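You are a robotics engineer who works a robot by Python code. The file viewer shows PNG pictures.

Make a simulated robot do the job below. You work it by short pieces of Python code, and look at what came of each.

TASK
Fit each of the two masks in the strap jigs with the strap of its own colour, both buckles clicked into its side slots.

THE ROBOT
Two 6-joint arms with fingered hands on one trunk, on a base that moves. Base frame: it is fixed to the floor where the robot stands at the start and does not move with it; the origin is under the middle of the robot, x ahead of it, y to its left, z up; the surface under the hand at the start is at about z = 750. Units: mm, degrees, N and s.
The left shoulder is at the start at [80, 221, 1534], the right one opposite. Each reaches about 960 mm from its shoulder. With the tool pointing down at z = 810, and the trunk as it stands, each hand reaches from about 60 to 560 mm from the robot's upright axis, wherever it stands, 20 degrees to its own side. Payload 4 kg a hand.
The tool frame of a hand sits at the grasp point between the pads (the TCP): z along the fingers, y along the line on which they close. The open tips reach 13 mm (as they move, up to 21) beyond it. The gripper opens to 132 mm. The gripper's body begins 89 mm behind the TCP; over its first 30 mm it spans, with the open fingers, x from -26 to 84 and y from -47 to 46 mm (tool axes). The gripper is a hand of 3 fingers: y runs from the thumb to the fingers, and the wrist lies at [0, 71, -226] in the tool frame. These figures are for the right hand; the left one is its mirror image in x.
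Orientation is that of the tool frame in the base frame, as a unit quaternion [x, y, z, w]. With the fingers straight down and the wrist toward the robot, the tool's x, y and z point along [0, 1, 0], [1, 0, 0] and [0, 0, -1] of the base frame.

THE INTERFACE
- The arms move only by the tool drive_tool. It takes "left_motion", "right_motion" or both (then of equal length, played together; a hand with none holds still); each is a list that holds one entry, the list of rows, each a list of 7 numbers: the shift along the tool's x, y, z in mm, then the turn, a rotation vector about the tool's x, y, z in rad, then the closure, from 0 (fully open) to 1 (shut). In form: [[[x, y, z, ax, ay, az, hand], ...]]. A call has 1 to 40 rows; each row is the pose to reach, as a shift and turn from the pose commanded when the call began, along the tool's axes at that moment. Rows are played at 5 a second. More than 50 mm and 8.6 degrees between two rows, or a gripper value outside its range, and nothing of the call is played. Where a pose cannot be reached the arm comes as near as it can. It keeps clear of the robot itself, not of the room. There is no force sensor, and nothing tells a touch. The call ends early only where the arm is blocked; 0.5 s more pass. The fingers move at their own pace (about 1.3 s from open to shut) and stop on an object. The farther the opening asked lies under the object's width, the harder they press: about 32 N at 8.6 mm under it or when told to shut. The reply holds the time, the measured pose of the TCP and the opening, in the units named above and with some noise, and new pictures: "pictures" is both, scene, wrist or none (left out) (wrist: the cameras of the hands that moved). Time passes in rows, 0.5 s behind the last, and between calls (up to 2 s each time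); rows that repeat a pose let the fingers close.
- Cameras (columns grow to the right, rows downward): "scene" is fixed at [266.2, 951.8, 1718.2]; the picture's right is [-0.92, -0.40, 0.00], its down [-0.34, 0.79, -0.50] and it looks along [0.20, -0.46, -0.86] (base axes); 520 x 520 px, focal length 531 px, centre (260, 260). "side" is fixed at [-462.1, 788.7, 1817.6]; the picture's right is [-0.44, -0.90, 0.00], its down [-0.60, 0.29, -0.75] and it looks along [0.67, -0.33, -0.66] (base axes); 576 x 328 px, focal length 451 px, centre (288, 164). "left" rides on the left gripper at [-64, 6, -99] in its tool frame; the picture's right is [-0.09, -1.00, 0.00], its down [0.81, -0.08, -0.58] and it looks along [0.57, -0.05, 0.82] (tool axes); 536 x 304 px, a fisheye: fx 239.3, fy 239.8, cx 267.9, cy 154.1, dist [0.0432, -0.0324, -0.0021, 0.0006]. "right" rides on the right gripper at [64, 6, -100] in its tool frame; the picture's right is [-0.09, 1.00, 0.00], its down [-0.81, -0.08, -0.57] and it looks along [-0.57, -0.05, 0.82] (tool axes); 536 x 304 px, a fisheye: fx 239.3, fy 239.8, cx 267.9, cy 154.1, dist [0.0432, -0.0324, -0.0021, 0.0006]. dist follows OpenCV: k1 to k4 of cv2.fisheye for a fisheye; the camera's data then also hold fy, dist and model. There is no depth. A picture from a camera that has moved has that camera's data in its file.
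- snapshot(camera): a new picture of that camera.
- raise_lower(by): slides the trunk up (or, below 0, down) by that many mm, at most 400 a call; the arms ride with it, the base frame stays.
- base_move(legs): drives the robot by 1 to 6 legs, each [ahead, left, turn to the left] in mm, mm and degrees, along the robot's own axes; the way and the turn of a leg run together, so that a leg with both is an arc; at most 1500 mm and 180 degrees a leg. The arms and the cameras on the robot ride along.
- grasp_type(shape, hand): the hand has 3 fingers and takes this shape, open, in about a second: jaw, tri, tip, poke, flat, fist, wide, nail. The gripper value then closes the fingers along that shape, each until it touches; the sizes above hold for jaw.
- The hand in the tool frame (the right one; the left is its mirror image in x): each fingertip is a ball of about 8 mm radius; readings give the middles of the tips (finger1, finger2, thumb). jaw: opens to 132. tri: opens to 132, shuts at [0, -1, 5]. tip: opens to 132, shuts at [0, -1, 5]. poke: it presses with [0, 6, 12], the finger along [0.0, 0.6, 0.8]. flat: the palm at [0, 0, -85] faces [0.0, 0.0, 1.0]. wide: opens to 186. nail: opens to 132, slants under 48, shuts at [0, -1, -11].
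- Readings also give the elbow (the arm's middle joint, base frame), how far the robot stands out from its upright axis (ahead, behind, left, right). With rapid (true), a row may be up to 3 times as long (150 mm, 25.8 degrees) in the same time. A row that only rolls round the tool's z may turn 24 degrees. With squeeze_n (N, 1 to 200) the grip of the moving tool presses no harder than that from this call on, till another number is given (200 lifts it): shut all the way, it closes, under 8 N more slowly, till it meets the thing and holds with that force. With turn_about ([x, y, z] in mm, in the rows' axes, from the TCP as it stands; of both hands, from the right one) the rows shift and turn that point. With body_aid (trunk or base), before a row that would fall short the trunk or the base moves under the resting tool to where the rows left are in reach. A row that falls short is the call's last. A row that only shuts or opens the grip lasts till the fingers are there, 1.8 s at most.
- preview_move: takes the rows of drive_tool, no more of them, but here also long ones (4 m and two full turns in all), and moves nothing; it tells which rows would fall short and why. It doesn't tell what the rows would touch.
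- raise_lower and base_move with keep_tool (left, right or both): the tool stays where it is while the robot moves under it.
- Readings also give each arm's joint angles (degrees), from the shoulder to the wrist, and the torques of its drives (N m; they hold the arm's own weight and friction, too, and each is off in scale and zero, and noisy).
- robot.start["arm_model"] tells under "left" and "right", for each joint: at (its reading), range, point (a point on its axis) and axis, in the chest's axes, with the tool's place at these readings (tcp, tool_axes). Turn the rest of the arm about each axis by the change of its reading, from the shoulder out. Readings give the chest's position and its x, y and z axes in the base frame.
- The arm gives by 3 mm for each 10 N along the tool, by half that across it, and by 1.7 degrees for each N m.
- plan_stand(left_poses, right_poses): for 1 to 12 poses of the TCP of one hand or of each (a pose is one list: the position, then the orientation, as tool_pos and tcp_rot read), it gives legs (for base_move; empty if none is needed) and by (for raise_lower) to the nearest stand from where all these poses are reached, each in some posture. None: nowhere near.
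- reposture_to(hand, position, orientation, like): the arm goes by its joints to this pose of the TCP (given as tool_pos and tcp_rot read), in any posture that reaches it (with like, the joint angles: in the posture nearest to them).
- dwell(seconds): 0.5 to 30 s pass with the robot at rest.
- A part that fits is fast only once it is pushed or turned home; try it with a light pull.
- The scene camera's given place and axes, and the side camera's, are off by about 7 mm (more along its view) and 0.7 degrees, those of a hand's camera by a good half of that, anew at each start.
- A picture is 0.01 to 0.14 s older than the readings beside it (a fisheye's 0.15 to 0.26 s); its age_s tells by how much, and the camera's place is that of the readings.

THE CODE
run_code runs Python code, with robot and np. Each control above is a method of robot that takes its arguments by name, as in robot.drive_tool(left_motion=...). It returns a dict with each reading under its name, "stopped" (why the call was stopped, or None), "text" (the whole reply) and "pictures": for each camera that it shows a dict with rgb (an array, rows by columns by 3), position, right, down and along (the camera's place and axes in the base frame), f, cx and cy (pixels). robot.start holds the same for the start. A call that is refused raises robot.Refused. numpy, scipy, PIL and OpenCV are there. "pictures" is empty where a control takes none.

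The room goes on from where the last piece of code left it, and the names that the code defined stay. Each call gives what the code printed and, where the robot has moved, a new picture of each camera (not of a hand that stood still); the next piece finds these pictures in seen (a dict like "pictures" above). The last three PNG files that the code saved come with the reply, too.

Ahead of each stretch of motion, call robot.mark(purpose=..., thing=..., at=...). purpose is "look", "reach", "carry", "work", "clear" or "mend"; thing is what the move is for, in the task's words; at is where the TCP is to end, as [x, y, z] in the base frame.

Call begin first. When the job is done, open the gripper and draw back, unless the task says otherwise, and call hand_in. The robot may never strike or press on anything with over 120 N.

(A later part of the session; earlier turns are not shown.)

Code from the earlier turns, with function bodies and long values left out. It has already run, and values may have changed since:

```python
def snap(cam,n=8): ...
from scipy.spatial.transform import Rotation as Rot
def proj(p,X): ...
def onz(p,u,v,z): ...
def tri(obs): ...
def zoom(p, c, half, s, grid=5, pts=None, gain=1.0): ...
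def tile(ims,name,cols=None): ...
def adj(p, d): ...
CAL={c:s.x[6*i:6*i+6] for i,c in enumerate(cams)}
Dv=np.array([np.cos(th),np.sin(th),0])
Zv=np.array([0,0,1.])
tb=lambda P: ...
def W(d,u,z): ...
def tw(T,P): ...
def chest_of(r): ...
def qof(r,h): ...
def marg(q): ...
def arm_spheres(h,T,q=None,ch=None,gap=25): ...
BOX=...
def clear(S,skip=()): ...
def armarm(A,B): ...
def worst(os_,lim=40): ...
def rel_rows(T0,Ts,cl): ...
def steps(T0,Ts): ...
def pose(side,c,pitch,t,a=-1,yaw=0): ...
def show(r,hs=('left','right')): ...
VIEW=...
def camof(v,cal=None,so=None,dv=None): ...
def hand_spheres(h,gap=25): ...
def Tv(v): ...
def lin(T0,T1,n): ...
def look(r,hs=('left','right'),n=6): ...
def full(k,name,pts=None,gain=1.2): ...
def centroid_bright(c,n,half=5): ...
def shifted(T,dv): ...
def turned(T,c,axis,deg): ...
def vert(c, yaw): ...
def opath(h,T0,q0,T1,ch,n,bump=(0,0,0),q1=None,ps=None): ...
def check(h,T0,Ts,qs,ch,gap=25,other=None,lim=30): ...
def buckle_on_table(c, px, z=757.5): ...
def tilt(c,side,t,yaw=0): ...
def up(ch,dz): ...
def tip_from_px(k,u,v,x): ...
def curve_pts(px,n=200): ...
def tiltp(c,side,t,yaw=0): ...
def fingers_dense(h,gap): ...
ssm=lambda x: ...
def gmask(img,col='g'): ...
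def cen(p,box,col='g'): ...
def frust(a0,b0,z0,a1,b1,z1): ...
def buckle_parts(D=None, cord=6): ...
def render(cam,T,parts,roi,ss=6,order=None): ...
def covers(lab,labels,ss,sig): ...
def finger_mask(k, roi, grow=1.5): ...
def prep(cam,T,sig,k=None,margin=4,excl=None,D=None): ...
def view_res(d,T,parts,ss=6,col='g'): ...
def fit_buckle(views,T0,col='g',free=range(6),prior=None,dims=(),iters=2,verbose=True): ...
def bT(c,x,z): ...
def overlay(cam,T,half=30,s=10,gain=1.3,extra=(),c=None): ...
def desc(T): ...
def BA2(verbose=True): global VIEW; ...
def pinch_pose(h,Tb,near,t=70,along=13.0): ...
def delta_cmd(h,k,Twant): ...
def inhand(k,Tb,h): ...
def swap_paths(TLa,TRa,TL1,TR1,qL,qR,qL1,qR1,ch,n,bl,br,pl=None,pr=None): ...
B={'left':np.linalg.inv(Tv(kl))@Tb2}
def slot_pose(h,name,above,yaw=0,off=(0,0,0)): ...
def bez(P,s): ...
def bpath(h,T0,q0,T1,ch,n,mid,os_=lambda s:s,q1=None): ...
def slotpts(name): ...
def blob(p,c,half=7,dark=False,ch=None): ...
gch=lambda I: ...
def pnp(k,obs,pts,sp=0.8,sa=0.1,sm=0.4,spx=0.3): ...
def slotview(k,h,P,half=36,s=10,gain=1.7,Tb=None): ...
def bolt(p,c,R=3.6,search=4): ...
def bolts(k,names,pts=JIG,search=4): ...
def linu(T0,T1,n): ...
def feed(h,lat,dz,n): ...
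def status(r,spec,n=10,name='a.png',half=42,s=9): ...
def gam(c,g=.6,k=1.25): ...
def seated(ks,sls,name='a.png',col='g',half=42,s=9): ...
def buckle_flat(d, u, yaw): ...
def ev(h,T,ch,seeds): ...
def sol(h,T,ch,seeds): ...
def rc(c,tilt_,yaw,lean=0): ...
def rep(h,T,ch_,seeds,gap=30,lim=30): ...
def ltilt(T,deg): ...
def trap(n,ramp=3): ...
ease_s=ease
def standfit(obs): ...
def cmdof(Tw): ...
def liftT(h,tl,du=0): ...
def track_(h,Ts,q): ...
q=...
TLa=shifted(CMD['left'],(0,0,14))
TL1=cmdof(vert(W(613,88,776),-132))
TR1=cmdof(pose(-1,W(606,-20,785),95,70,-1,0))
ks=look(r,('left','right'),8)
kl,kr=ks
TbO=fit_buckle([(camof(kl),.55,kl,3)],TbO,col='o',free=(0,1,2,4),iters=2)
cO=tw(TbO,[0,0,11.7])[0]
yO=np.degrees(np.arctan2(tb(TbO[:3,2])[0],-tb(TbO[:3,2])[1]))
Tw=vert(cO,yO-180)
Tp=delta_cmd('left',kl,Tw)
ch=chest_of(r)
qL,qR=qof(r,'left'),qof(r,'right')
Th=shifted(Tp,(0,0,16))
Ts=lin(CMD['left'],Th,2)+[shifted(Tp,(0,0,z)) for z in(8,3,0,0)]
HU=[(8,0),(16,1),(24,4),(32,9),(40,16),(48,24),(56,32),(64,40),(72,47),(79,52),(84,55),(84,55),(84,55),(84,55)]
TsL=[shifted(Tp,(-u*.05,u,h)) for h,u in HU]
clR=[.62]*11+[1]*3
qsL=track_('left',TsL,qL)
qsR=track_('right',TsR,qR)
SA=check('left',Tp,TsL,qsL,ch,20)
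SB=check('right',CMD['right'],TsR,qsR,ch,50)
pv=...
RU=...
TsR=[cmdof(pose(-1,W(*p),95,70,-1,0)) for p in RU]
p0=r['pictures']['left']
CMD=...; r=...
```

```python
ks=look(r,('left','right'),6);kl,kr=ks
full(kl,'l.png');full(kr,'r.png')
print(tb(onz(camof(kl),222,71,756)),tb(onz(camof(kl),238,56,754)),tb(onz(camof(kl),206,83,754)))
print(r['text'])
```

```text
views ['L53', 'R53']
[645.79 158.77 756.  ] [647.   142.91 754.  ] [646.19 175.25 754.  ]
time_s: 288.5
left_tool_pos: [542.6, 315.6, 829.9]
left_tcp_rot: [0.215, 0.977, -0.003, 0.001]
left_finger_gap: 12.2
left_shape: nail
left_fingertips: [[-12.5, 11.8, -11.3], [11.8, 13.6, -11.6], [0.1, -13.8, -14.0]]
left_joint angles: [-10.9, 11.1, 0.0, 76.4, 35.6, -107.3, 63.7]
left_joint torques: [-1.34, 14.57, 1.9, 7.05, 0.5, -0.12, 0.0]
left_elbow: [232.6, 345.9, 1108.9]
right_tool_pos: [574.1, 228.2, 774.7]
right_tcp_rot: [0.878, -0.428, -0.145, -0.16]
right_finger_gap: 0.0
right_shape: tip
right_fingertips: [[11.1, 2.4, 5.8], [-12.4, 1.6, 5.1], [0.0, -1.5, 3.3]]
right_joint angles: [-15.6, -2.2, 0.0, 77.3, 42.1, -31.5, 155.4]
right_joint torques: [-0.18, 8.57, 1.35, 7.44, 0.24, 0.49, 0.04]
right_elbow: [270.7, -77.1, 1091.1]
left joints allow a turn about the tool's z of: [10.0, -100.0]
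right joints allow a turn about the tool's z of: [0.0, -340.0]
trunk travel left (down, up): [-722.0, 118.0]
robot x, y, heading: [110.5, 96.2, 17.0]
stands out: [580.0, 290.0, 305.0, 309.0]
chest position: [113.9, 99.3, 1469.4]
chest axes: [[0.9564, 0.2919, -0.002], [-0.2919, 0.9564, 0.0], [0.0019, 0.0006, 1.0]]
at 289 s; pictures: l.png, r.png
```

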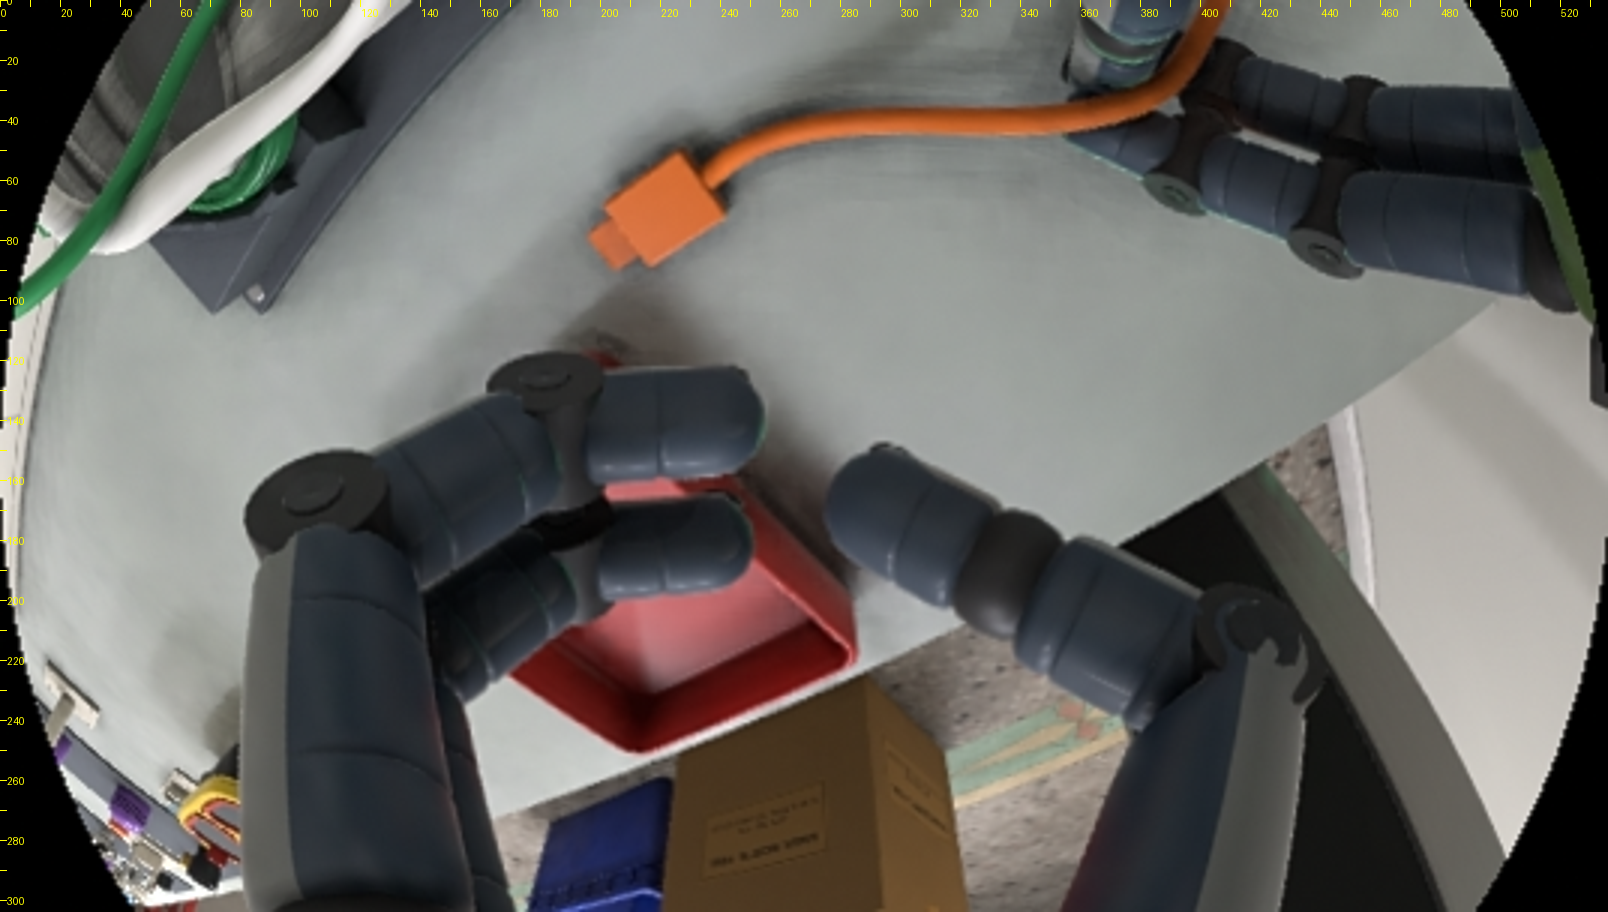

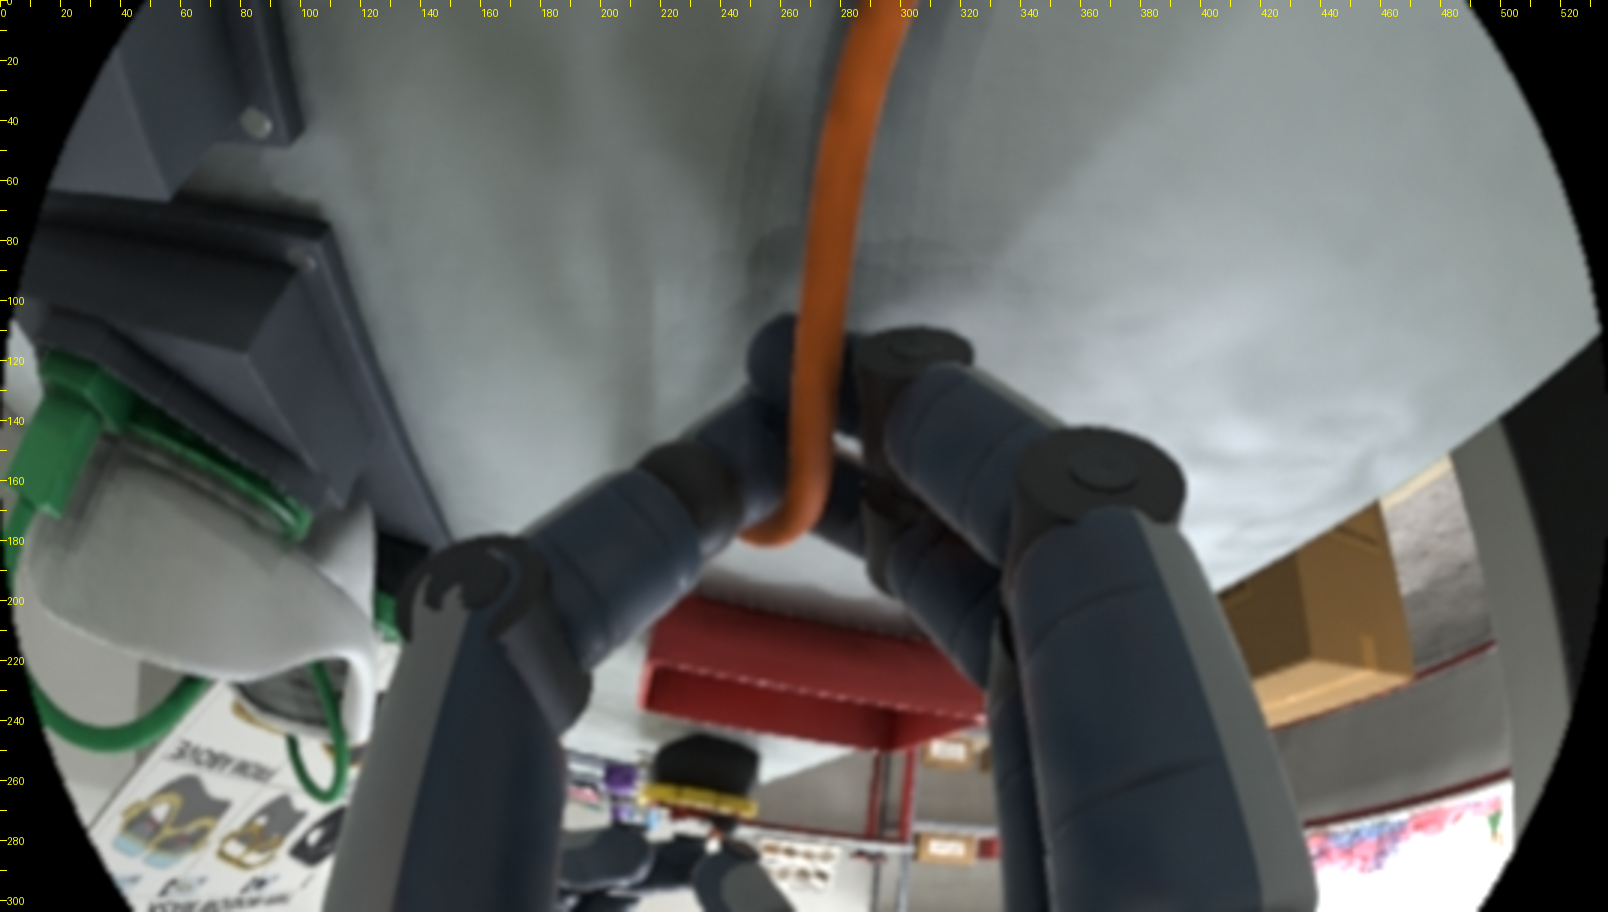

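```python
ch=chest_of(r);qL,qR=qof(r,'left'),qof(r,'right');qLi=np.array([-10,5,85,40,-55,150.])
for z in(895,925):
  for u in(20,60):
    for p in(105,115,125,135):
        print(z,u,p,[None if (q:=sol('right',pose(-1,W(645,u,z),p,70,-1,y),ch,[qR])) is None else (int(q[5]),int(marg(q))) for y in(-25,-15,-5)])
for z in(825,855):
  for u in(55,95):
    print('left',z,u,[None if (q:=sol('left',pose(1,W(650,u,z),90,68,-1,y),ch,[qLi])) is None else (int(q[5]),int(marg(q))) for y in(-30,-20,-10,0,10)])
```

```text
895 20 105 [(199, -27), (177, -5), (163, 8)]
895 20 115 [(181, -9), (162, 9), (152, 19)]
895 20 125 [(151, 20), (145, 26), (142, 29)]
895 20 135 [(125, 46), (131, 40), (133, 38)]
895 60 105 [(212, -40), (187, -15), (169, 2)]
895 60 115 [(197, -25), (170, 1), (156, 15)]
895 60 125 [(159, 12), (148, 23), (143, 28)]
895 60 135 [(119, 48), (129, 42), (132, 39)]
925 20 105 [(201, -29), (181, -9), (167, 4)]
925 20 115 [(187, -15), (169, 2), (158, 13)]
925 20 125 [(163, 8), (153, 18), (148, 23)]
925 20 135 [(136, 35), (139, 32), (139, 32)]
925 60 105 [(213, -41), (190, -18), (174, -2)]
925 60 115 [(202, -30), (177, -5), (163, 8)]
925 60 125 [(174, -2), (158, 13), (151, 20)]
925 60 135 [(133, 38), (139, 32), (139, 32)]
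left 825 55 [(131, 40), (140, 31), (152, 19), (167, 4), (187, -15)]
left 825 95 [(127, 44), (136, 35), (147, 24), (160, 11), (178, -6)]
left 855 55 [(135, 36), (145, 26), (157, 14), (171, 0), (189, -17)]
left 855 95 [(132, 39), (141, 30), (151, 20), (164, 7), (180, -8)]
at 289 s; pictures: none, as the robot has not moved
```

```python
TR1=cmdof(pose(-1,W(640,50,908),123,70,-1,-15));TL1=cmdof(pose(1,W(664,135,868),90,68,-1,-15))
n=19;ease=trap
TsL,qsL=opath('left',CMD['left'],qL,TL1,ch,n,bump=(0,35,15),q1=sol('left',TL1,ch,[qLi]));ease=ease_s
TsR,qsR=opath('right',CMD['right'],qR,TR1,ch,n,bump=(0,5,5))
SA=check('left',CMD['left'],TsL,qsL,ch,60,lim=40);SB=check('right',CMD['right'],TsR,qsR,ch,0,lim=40);print([round(armarm(a,b)) for a,b in zip(SA,SB)])
rowsL=rel_rows(CMD['left'],TsL,np.minimum(.70,np.linspace(.08,1.4,n)));rowsR=rel_rows(CMD['right'],TsR,1)
pv=robot.preview_move(left_motion=[rowsL],right_motion=[rowsR]);print(pv['text'][:300])
if 'every row is in reach' in pv['text'] and steps(CMD['left'],TsL)[1]<8.55:
    robot.mark(purpose='carry',thing='orange strap, lifted so that its near buckle hangs',at=[float(x) for x in TR1[:3,3]])
    r=robot.grasp_type(shape='tip',hand='left')
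    r=robot.drive_tool(left_motion=[rowsL],right_motion=[rowsR],pictures='both');CMD={'left':TL1,'right':TR1};show(r)
    for i in range(6):
        p=robot.snapshot(camera='left');print(cen(p['pictures']['left'],(150,20,400,250),'o'),end=' ')
    ks=look(r,('left',),1);full(ks[0],'l.png')
```

```text
left steps [8.7 6.1] joint margin 8.6 j7max 143.0 {'maskG': (31.5, 10), 'tray': (39.0, 0)} 
right steps [10.2  2.4] joint margin 13.3 j7max 159.0 {'table': (7.7, 0)} 
[59, 61, 63, 63, 64, 64, 63, 62, 61, 62, 64, 65, 67, 69, 72, 74, 77, 77, 78]
every row is in reach
left fingertips at the last pose, as now bent (base frame): [[594.0, 346.0, 875.0], [585.0, 325.0, 883.0], [611.0, 329.0, 883.0]]
right fingertips at the last pose, as now bent (base frame): [[600.0, 222.0, 894.0], [591.0, 235.0, 912.0], [600.0, 228.0, 905.0]]
t 293.9 stopped None chest [ 137.31   61.85 1469.4 ]
left tcp [667.54 140.72 871.9 ] gap 40.2 tips [[-12.0, 28.7, 4.5], [12.5, 28.0, 4.7], [-0.1, -28.3, 3.9]] q [ -2.8   5.6  86.1  44.6 -62.9 143.1] tq [-0.16 12.33  7.73  0.75  0.39 -0.04]
right tcp [637.92  40.82 908.  ] gap 0.0 tips [[11.1, 2.4, 5.8], [-12.4, 1.6, 5.1], [0.0, -1.5, 3.3]] q [ -5.4 -10.4  95.1  68.  -32.1 156.5] tq [0.33 5.83 8.44 0.59 0.15 0.19]
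(277.5, 162.7, 1439) (276.3, 161.0, 1320) (280.2, 168.8, 1517) (279.9, 173.6, 1678) (280.2, 171.2, 1648) (278.8, 162.5, 1414) views ['L54']
at 295 s; pictures: scene, right, left, side, l.png
```

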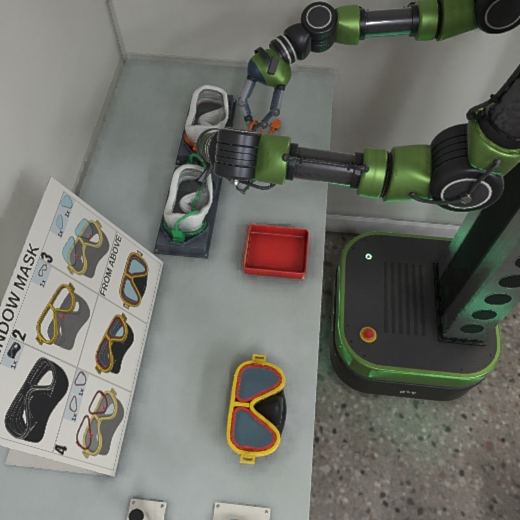

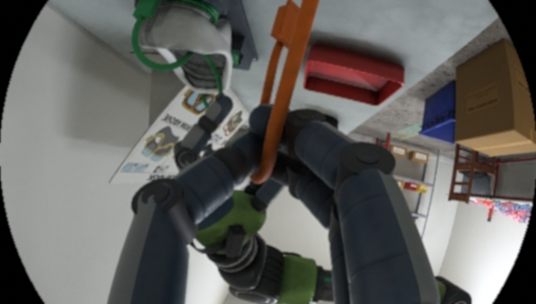

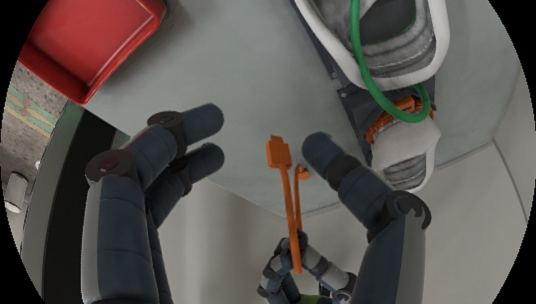

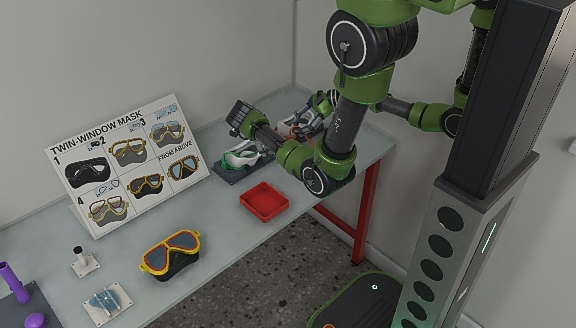

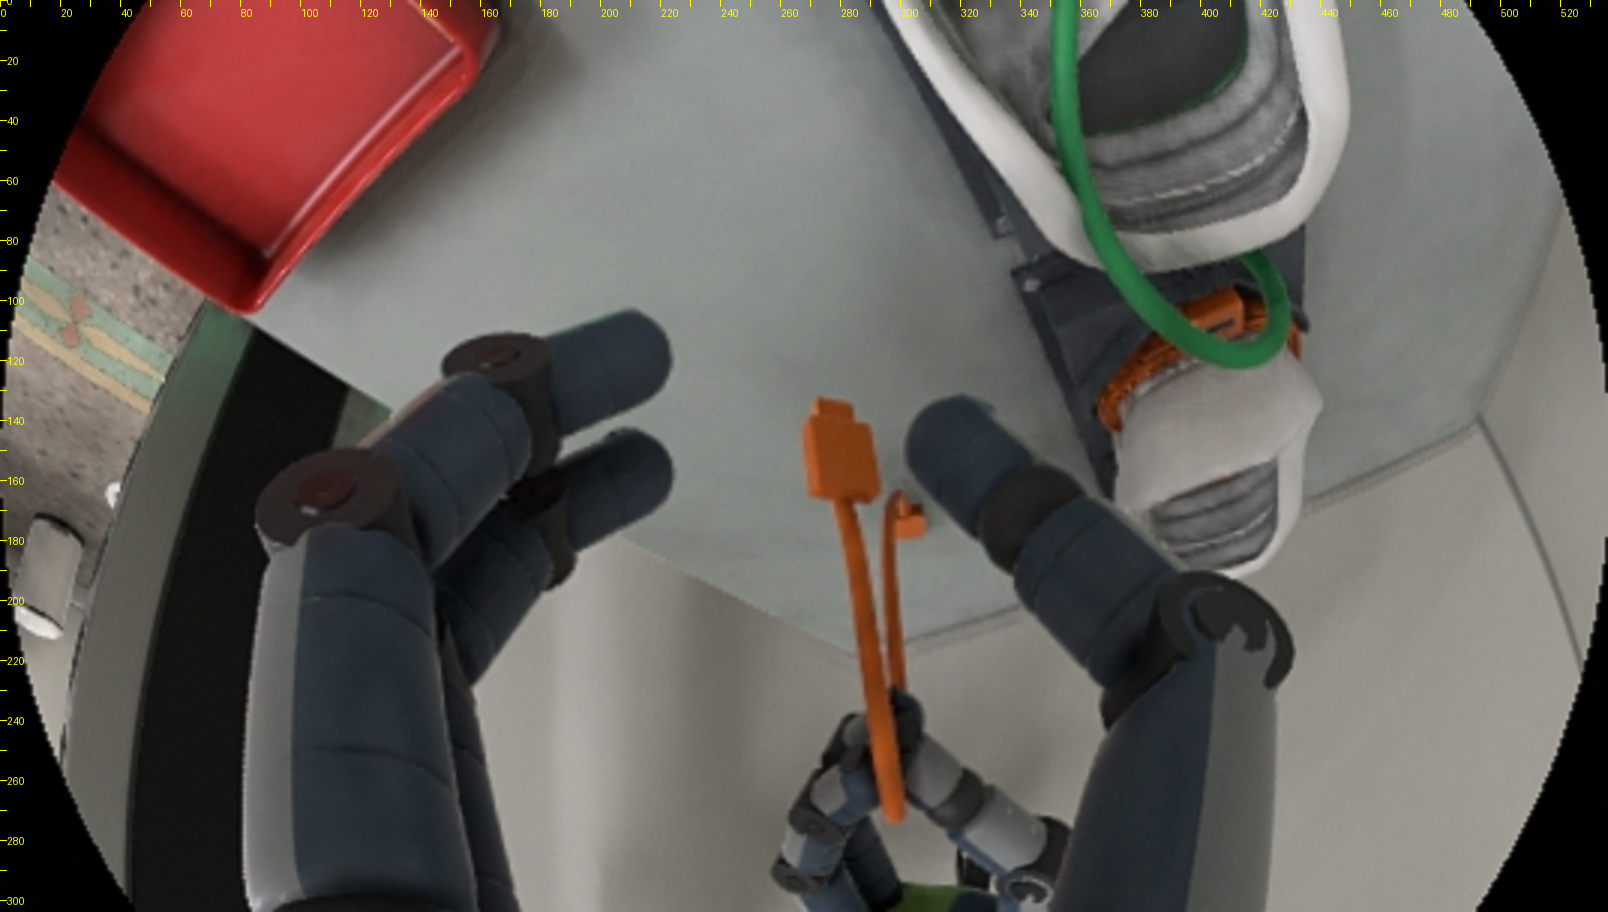

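```python
r=robot.dwell(seconds=6)
for i in range(6):
    p=robot.snapshot(camera='left');print(cen(p['pictures']['left'],(250,120,293,168),'o'),end=' ')
ks=look(r,('left','right'),8);kl,kr=ks
tile([zoom(camof(kl),(280,150),40,10,gain=1.3),zoom(camof(kr),(285,40),40,10,gain=1.3)],'a.png')
```

```text
(279.5, 151.9, 716) (279.5, 151.9, 715) (279.5, 151.9, 716) (279.5, 151.9, 714) (279.5, 151.9, 716) (279.5, 151.9, 715) views ['L55', 'R55']
at 303 s; pictures: scene, side, a.png
```

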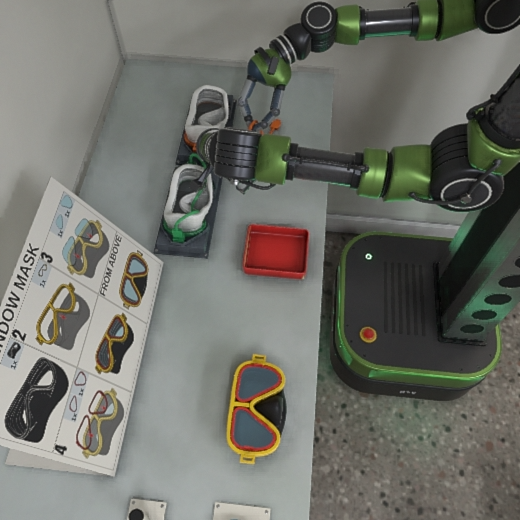

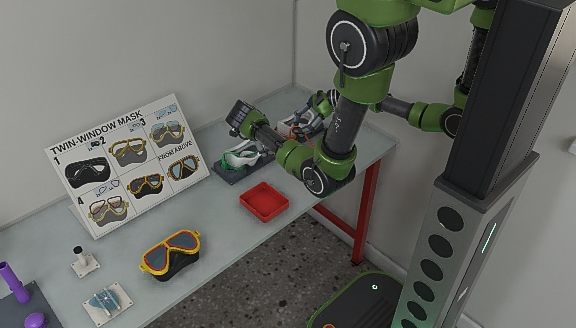

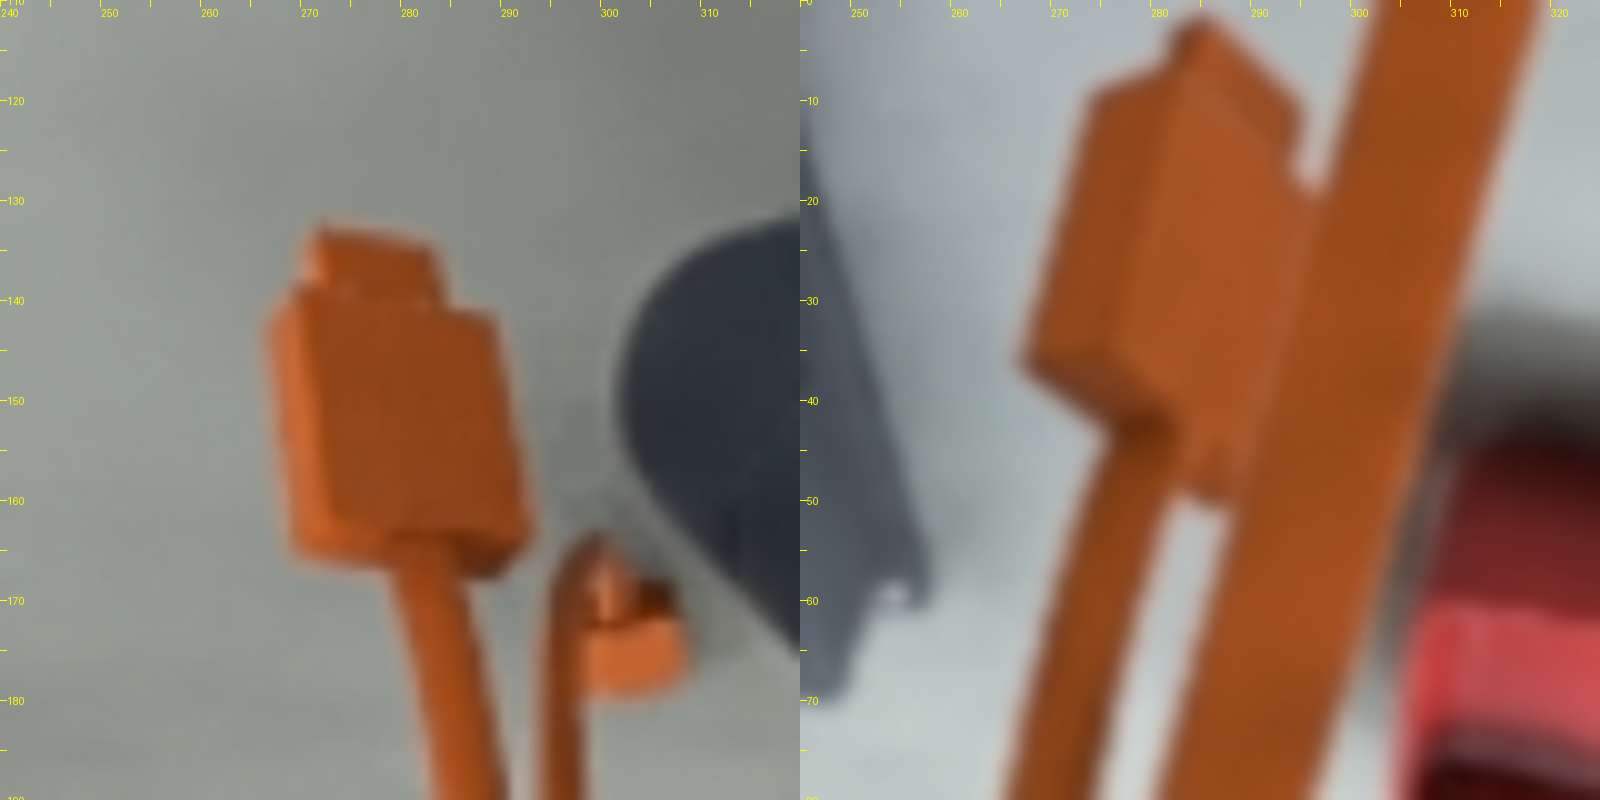

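```python
X=tri([(camof(kl),280,153),(camof(kr),283,29)]);print(tb(X[0]),X[1])
x0=Rot.from_euler('z',-55,degrees=True).apply(Dv)
exR=lambda x,y:x>300-(y*0.245)
Tb=fit_buckle([(camof(kl),.55,kl,3,lambda x,y:x>293.5),(camof(kr),.9,None,3,exR)],bT(X[0]-[0,0,11.7],x0,Zv),col='o',iters=4);desc(Tb)
TbL=fit_buckle([(camof(kl),.55,kl,3,lambda x,y:x>293.5)],Tb,col='o',iters=3);desc(TbL)
tile([overlay(camof(kl),Tb),overlay(camof(kr),Tb,30,10)],'a.png')
BOX['gloop']=((735,70,750),(778,115,868))
ch=chest_of(r);qL,qR=qof(r,'left'),qof(r,'right')
SR=arm_spheres('right',Tv(kr),qR,ch,0)
TP=pinch_pose('left',Tb,Tv(kl),68,14);T1=delta_cmd('left',kl,TP)
TsL,qsL=opath('left',CMD['left'],qL,T1,ch,9);check('left',CMD['left'],TsL,qsL,ch,36,SR,40);print(qsL[-1].round())
for T in TsL:print(tw(np.linalg.inv(Tb)@Tv(kl)@np.linalg.inv(CMD['left'])@T,VIEW[kl]['tips']).round(0).tolist())
pv=robot.preview_move(left_motion=[rel_rows(CMD['left'],TsL,.72)]);print(pv['text'][:300])
```

```text
[647.4   67.58 825.47] [[0.3, -0.1], [0.4, 0.2]]
rms 0.91 sd [0.05 0.06 0.05 0.09 0.07 0.12] {}
shoulder [647.17  67.73 813.79] yaw -52.2 axis lean d -0.8 u -1.6
rms 1.01 sd [0.19 0.34 0.25 0.18 0.11 0.24] {}
shoulder [646.79  67.42 813.6 ] yaw -51.2 axis lean d -0.7 u -2.3
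left steps [13.2  5.8] joint margin 30.0 j7max 142.0 {'maskG': (33.3, 10), 'gloop': (18.6, 20)} other 13
[-13.  20.  60.  49. -76. 117.]
[[-72.0, 63.0, 40.0], [-66.0, 41.0, 50.0], [-15.0, 68.0, 53.0]]
[[-67.0, 60.0, 37.0], [-63.0, 37.0, 46.0], [-11.0, 61.0, 49.0]]
[[-61.0, 55.0, 32.0], [-58.0, 32.0, 41.0], [-4.0, 51.0, 44.0]]
[[-53.0, 49.0, 27.0], [-53.0, 26.0, 36.0], [3.0, 40.0, 38.0]]
[[-45.0, 43.0, 21.0], [-47.0, 20.0, 30.0], [10.0, 28.0, 32.0]]
[[-37.0, 37.0, 15.0], [-41.0, 14.0, 24.0], [17.0, 17.0, 26.0]]
[[-29.0, 31.0, 10.0], [-35.0, 9.0, 19.0], [23.0, 7.0, 21.0]]
[[-24.0, 27.0, 7.0], [-31.0, 5.0, 15.0], [27.0, -0.0, 17.0]]
[[-21.0, 25.0, 5.0], [-29.0, 4.0, 14.0], [28.0, -3.0, 15.0]]
every row is in reach
left fingertips at the last pose, as now bent (base frame): [[596.0, 283.0, 819.0], [578.0, 271.0, 827.0], [619.0, 232.0, 828.0]]
at 303 s; pictures: scene, side, a.png
```

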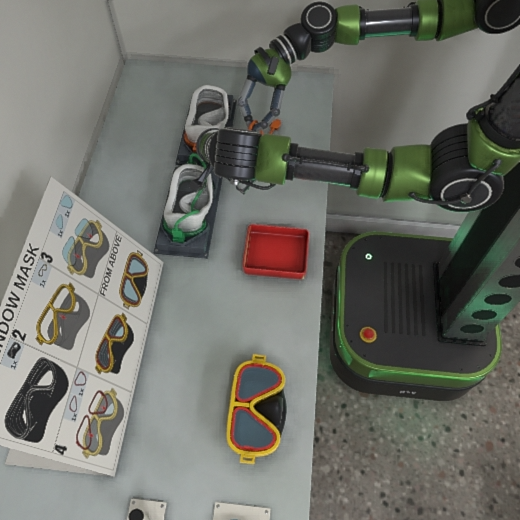

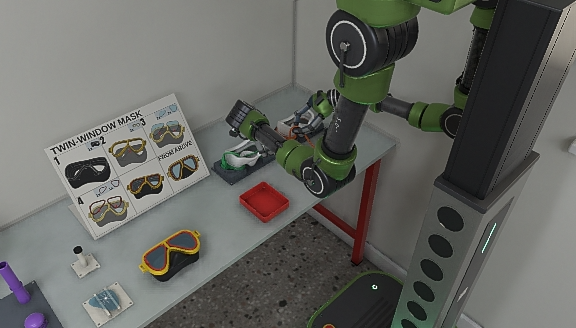

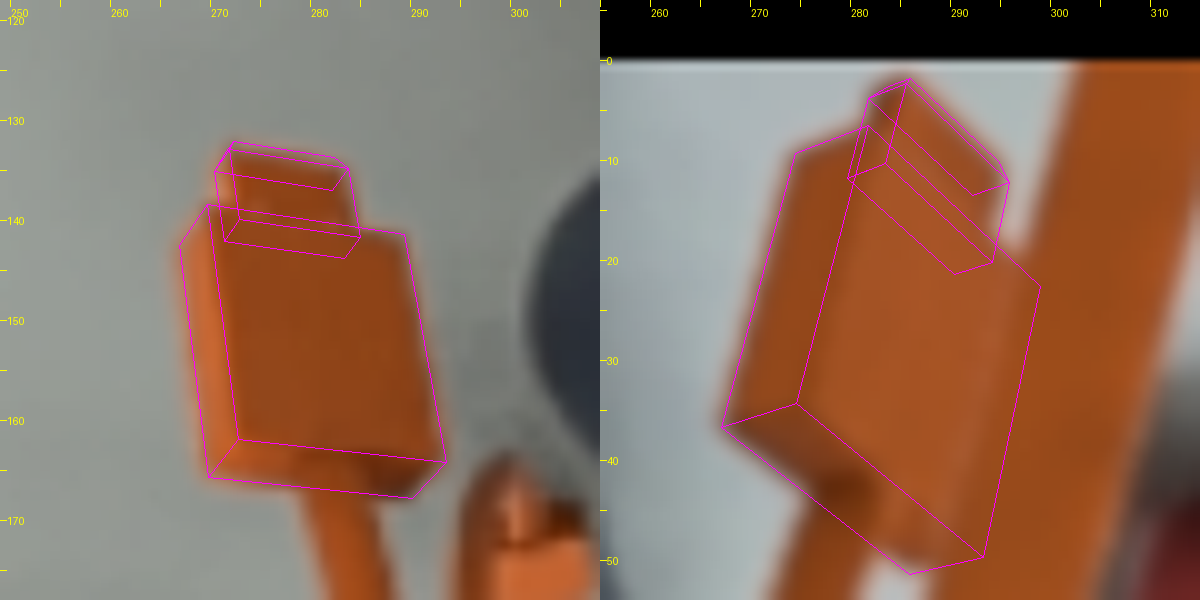

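```python
def closest(A,B_,n=4):
    D=np.linalg.norm(A[:,None,:3]-B_[None,:,:3],axis=2)-A[:,None,3]-B_[None,:,3]
    return [(int(i//D.shape[1]),int(i%D.shape[1]),round(float(D.ravel()[i]),1)) for i in np.argsort(D.ravel())[:n]]
SR=arm_spheres('right',Tv(kr),qR,ch,-8)
for t in(66,68,70):
    TP=pinch_pose('left',Tb,Tv(kl),t,14);q=sol('left',TP,ch,[qL]);S=arm_spheres('left',TP,q,ch,30);print(t,closest(S,SR),worst([clear(S)],30))
    print('  right tips in left tool frame',tw(np.linalg.inv(TP),tw(Tv(kr),VIEW[kr]['tips'])).round().tolist())
for t in(64,67,70):
    T=pose(1,W(770,7.3,803),90,t);rep('left',T,ch,[qLi],15,40);print(tb(tw(T,[[-70,6,-103],[-78,6,-112]])))
sc=snap('scene',6);scc=adj(sc,CAL['scene'])
zoom(sc,(300,60),(90,60),8,grid=10,gain=1.2,pts=proj(scc,[tw(Tv(kr),[0,71,-226])[0]]+[W(d,-330,z) for d in(470,600,770,900,1029) for z in(750,1000)])).save('a.png')
```

```text
66 [(16, 11, 22.4), (14, 10, 25.3), (14, 11, 25.6), (16, 12, 26.4)] {'gloop': (15.6, 20)}
  right tips in left tool frame [[44.0, -30.0, -50.0], [51.0, -17.0, -68.0], [46.0, -27.0, -61.0]]
68 [(16, 11, 19.1), (16, 12, 22.9), (14, 10, 23.2), (14, 11, 23.2)] {'gloop': (19.3, 20)}
  right tips in left tool frame [[42.0, -30.0, -51.0], [49.0, -16.0, -70.0], [44.0, -26.0, -63.0]]
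70 [(16, 11, 15.7), (16, 12, 19.4), (14, 11, 20.8), (14, 10, 21.1)] {'gloop': (23.0, 20)}
  right tips in left tool frame [[41.0, -29.0, -53.0], [46.0, -15.0, -71.0], [42.0, -25.0, -64.0]]
left [772.  15. 805.] [-16.  28.  40.  52. -27. 145.] m27 {'table': (35.0, 5), 'jigO': (1.0, 5), 'jigG': (16.9, 5), 'maskO': (13.2, 10), 'maskG': (16.6, 20), 'gloop': (-8.8, 9)}
[[791.55 120.23 867.63]
 [794.46 130.88 872.46]]
left [772.  14. 805.] [-18.  28.  42.  44. -27. 152.] m20 {'table': (36.1, 5), 'jigO': (2.1, 5), 'jigG': (16.9, 5), 'maskO': (13.2, 10), 'maskG': (22.5, 20), 'gloop': (-5.9, 9)}
[[791.55 116.7  873.46]
 [794.46 127.07 878.83]]
left [772.  14. 805.] [-19.  28.  42.  36. -27. 158.] m14 {'table': (37.2, 5), 'jigO': (3.2, 5), 'jigG': (16.9, 5), 'maskO': (13.2, 10), 'maskG': (25.2, 8), 'gloop': (-2.9, 9)}
[[791.55 112.86 879.09]
 [794.46 122.94 884.99]]
at 303 s; pictures: a.png
```

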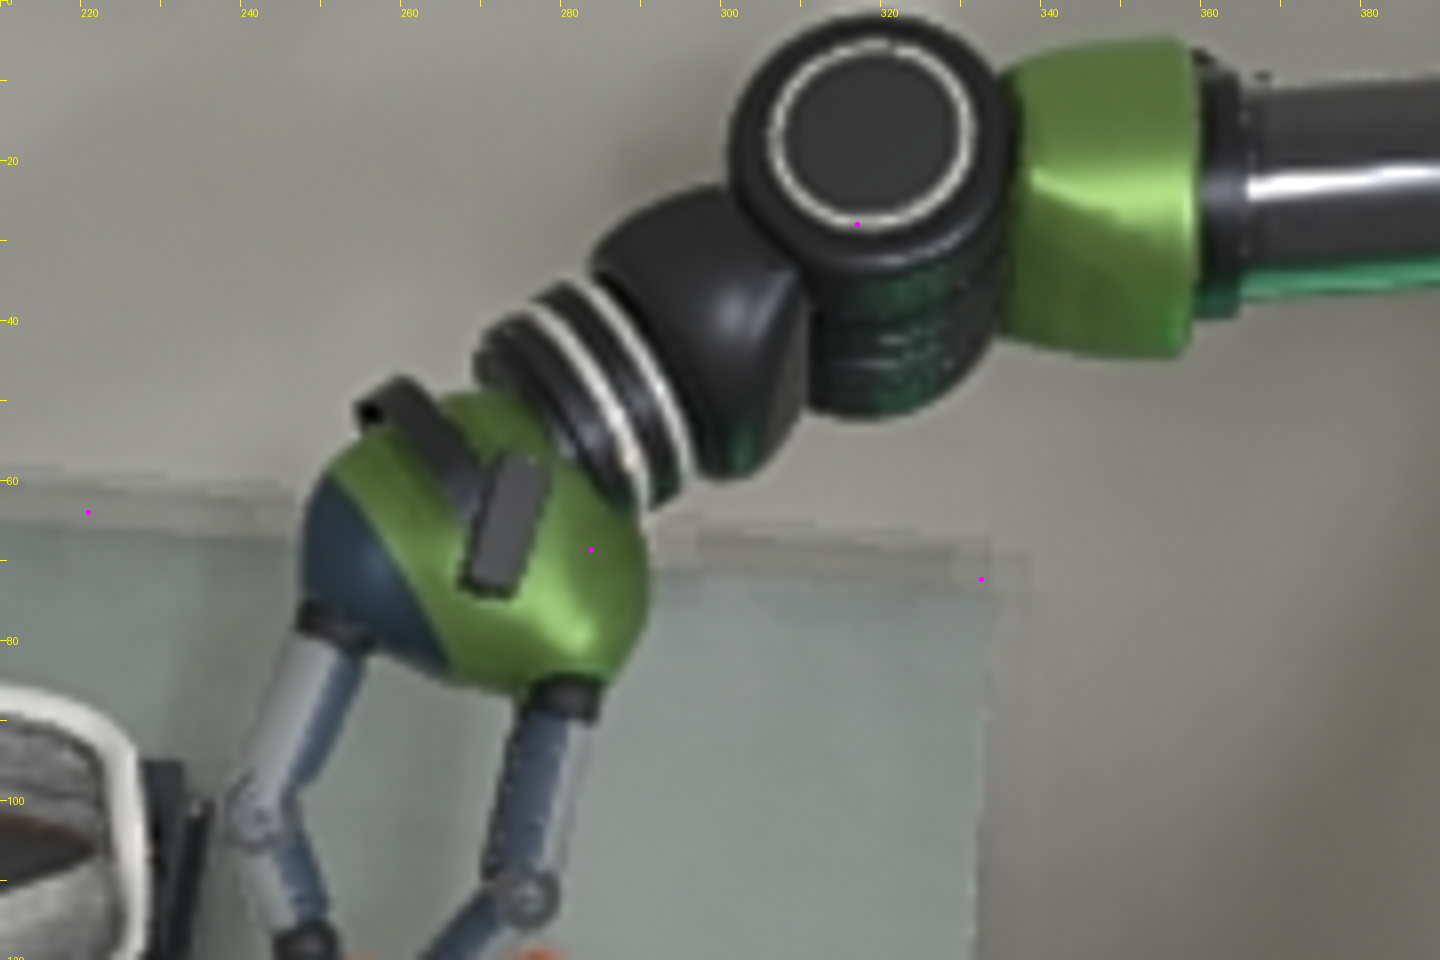

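```python
TP=pinch_pose('left',Tb,Tv(kl),70,14);T1=delta_cmd('left',kl,TP)
xb=tb(Tb[:3,0]);xb=xb*np.sign(xb[0])
TsL,qsL=opath('left',CMD['left'],qL,T1,ch,10,bump=6*xb);check('left',CMD['left'],TsL,qsL,ch,36,SR,40)
robot.mark(purpose='reach',thing='near buckle of the orange strap',at=[float(x) for x in T1[:3,3]])
r=robot.drive_tool(left_motion=[rel_rows(CMD['left'],TsL,[.70]*7+[.72,.75,.76])],pictures='wrist');CMD['left']=T1
show(r)
for i in range(5):
    p=robot.snapshot(camera='left');print(cen(p['pictures']['left'],(230,100,300,190),'o'),end=' ')
ks=look(r,('left','right'),6);kl,kr=ks
Tb1=fit_buckle([(camof(kl),.55,kl,4)],Tb,col='o',iters=3);desc(Tb1);inhand(kl,Tb1,'left')
tile([overlay(camof(kl),Tb1,45,8),overlay(camof(kr),Tb1,45,8)],'a.png')
```

```text
left steps [12.   5.2] joint margin 29.8 j7max 142.0 {'maskG': (30.9, 10), 'gloop': (22.2, 20)} other 12
t 305.6 stopped None chest [ 137.76   61.61 1469.4 ]
left tcp [651.67  69.56 830.3 ] gap 30.2 tips [[-12.7, 24.1, 6.0], [11.7, 23.8, 5.9], [-0.5, -22.8, 4.7]] q [-13.2  18.5  63.7  47.3 -75.6 117.8] tq [-0.84 17.46  7.44  0.75  0.1  -0.01]
right tcp [637.89  40.72 908.  ] gap 0.0 tips [[11.1, 2.4, 5.8], [-12.4, 1.6, 5.1], [0.0, -1.5, 3.3]] q [ -5.4 -10.4  95.1  68.  -32.1 156.5] tq [-0.22  5.72  8.04  0.52  0.35  0.11]
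(263.6, 152.2, 1990) (263.6, 152.2, 1990) (263.6, 152.2, 1990) (263.6, 152.1, 1992) (263.6, 152.1, 1989) views ['L56', 'R56']
rms 1.01 sd [0.06 0.16 0.12 0.1  0.04 0.09] {}
shoulder [647.41  67.63 813.8 ] yaw -50.3 axis lean d -1.5 u -0.5
tips in buckle frame (x across, y thickness, z along): [[-16.4, 24.8, 4.8], [-24.9, 3.5, 13.1], [22.9, -2.3, 13.1]] at contact [[-17.9, 0.6, 14.1], [17.3, -0.5, 13.2]]
at 306 s; pictures: scene, left, side, a.png
```

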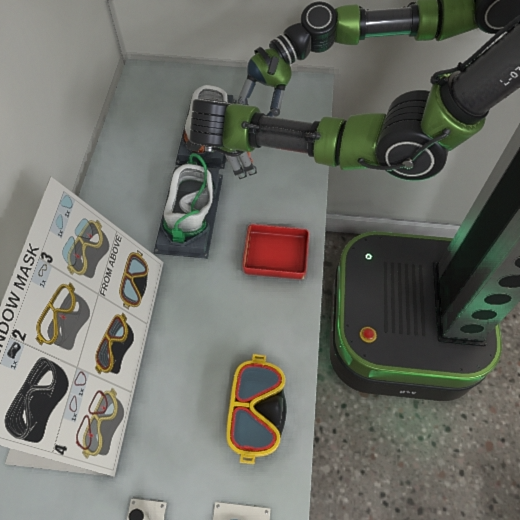

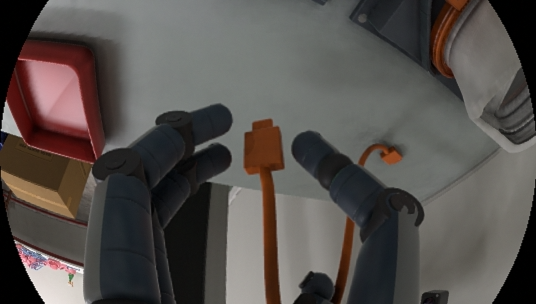

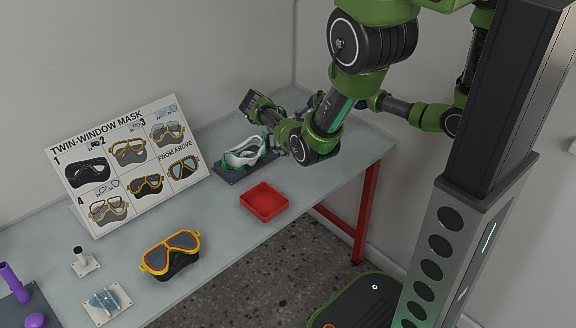

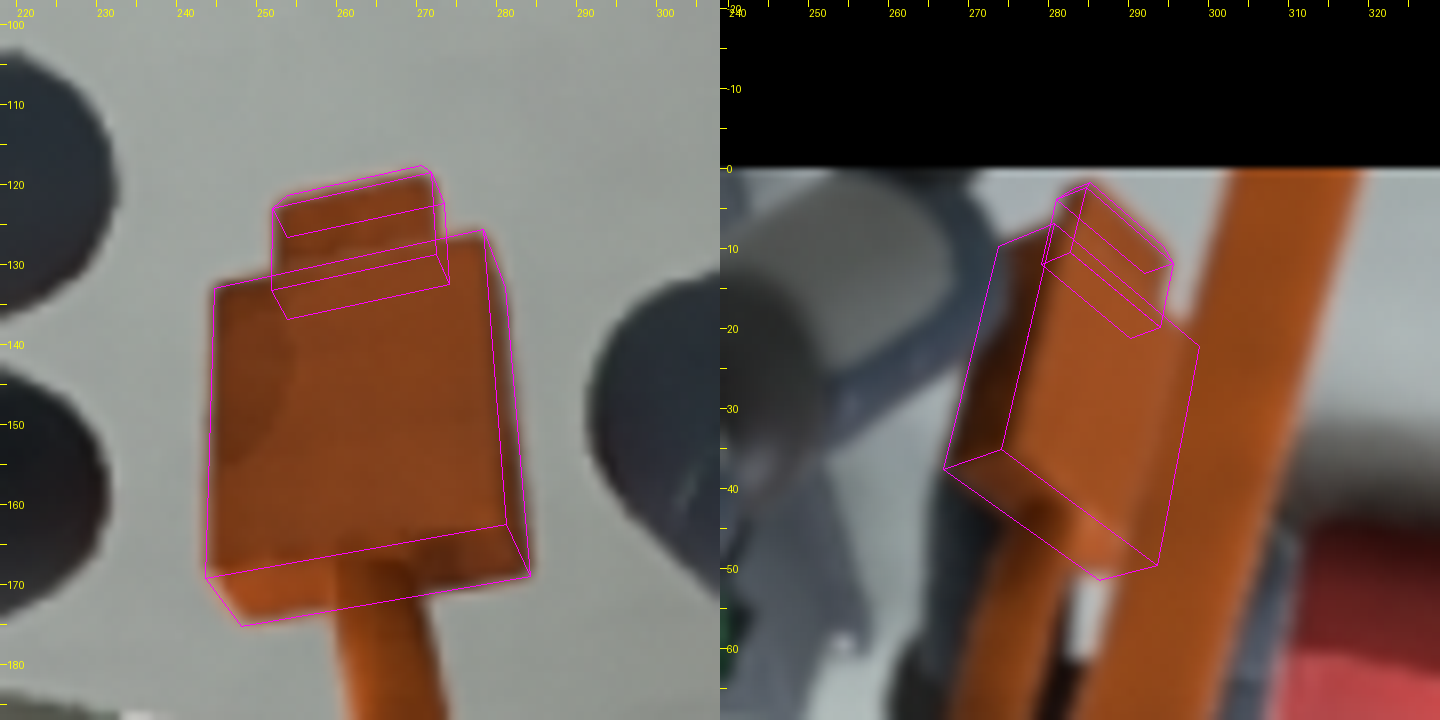

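```python
r=robot.drive_tool(left_motion=[rel_rows(CMD['left'],[CMD['left']]*4,[.80,.845,.88,1])],squeeze_n=6,pictures='wrist')
show(r)
ks=look(r,('left','right'),8);kl,kr=ks
Tb2=fit_buckle([(camof(kl),.55,kl,4)],Tb1,col='o',iters=3);desc(Tb2);inhand(kl,Tb2,'left')
B['left']=np.linalg.inv(Tv(kl))@Tb2;print(B['left'].round(2))
tile([overlay(camof(kl),Tb2,45,8),overlay(camof(kr),Tb2,45,8)],'a.png')
```

```text
t 307.9 stopped None chest [ 137.86   61.58 1469.4 ]
left tcp [651.95  69.48 830.3 ] gap 16.4 tips [[-11.5, 11.9, 3.7], [12.3, 16.6, 5.4], [-0.1, -14.0, 3.0]] q [-13.2  18.5  63.7  47.3 -75.6 117.8] tq [-0.83 16.74  7.1   0.73 -0.01 -0.04]
right tcp [637.98  40.69 908.  ] gap 0.0 tips [[11.1, 2.4, 5.8], [-12.4, 1.6, 5.1], [0.0, -1.5, 3.3]] q [ -5.4 -10.4  95.1  68.1 -32.1 156.5] tq [-0.31  6.16  7.76  0.52  0.32  0.13]
views ['L57', 'R57']
rms 1.38 sd [0.17 0.38 0.29 0.17 0.09 0.26] {}
shoulder [647.42  68.4  814.87] yaw -45.6 axis lean d -3.2 u 2.2
tips in buckle frame (x across, y thickness, z along): [[-2.6, 19.9, 7.5], [-16.9, 1.4, 14.2], [16.1, -0.8, 12.4]] at contact [[-16.4, 1.5, 14.1], [18.5, -2.6, 11.2]]
[[-0.41 -0.84  0.35  1.53]
 [-0.9   0.44 -0.01  0.96]
 [-0.15 -0.32 -0.94 16.7 ]
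 [ 0.    0.    0.    1.  ]]
at 308 s; pictures: scene, left, side, a.png
```

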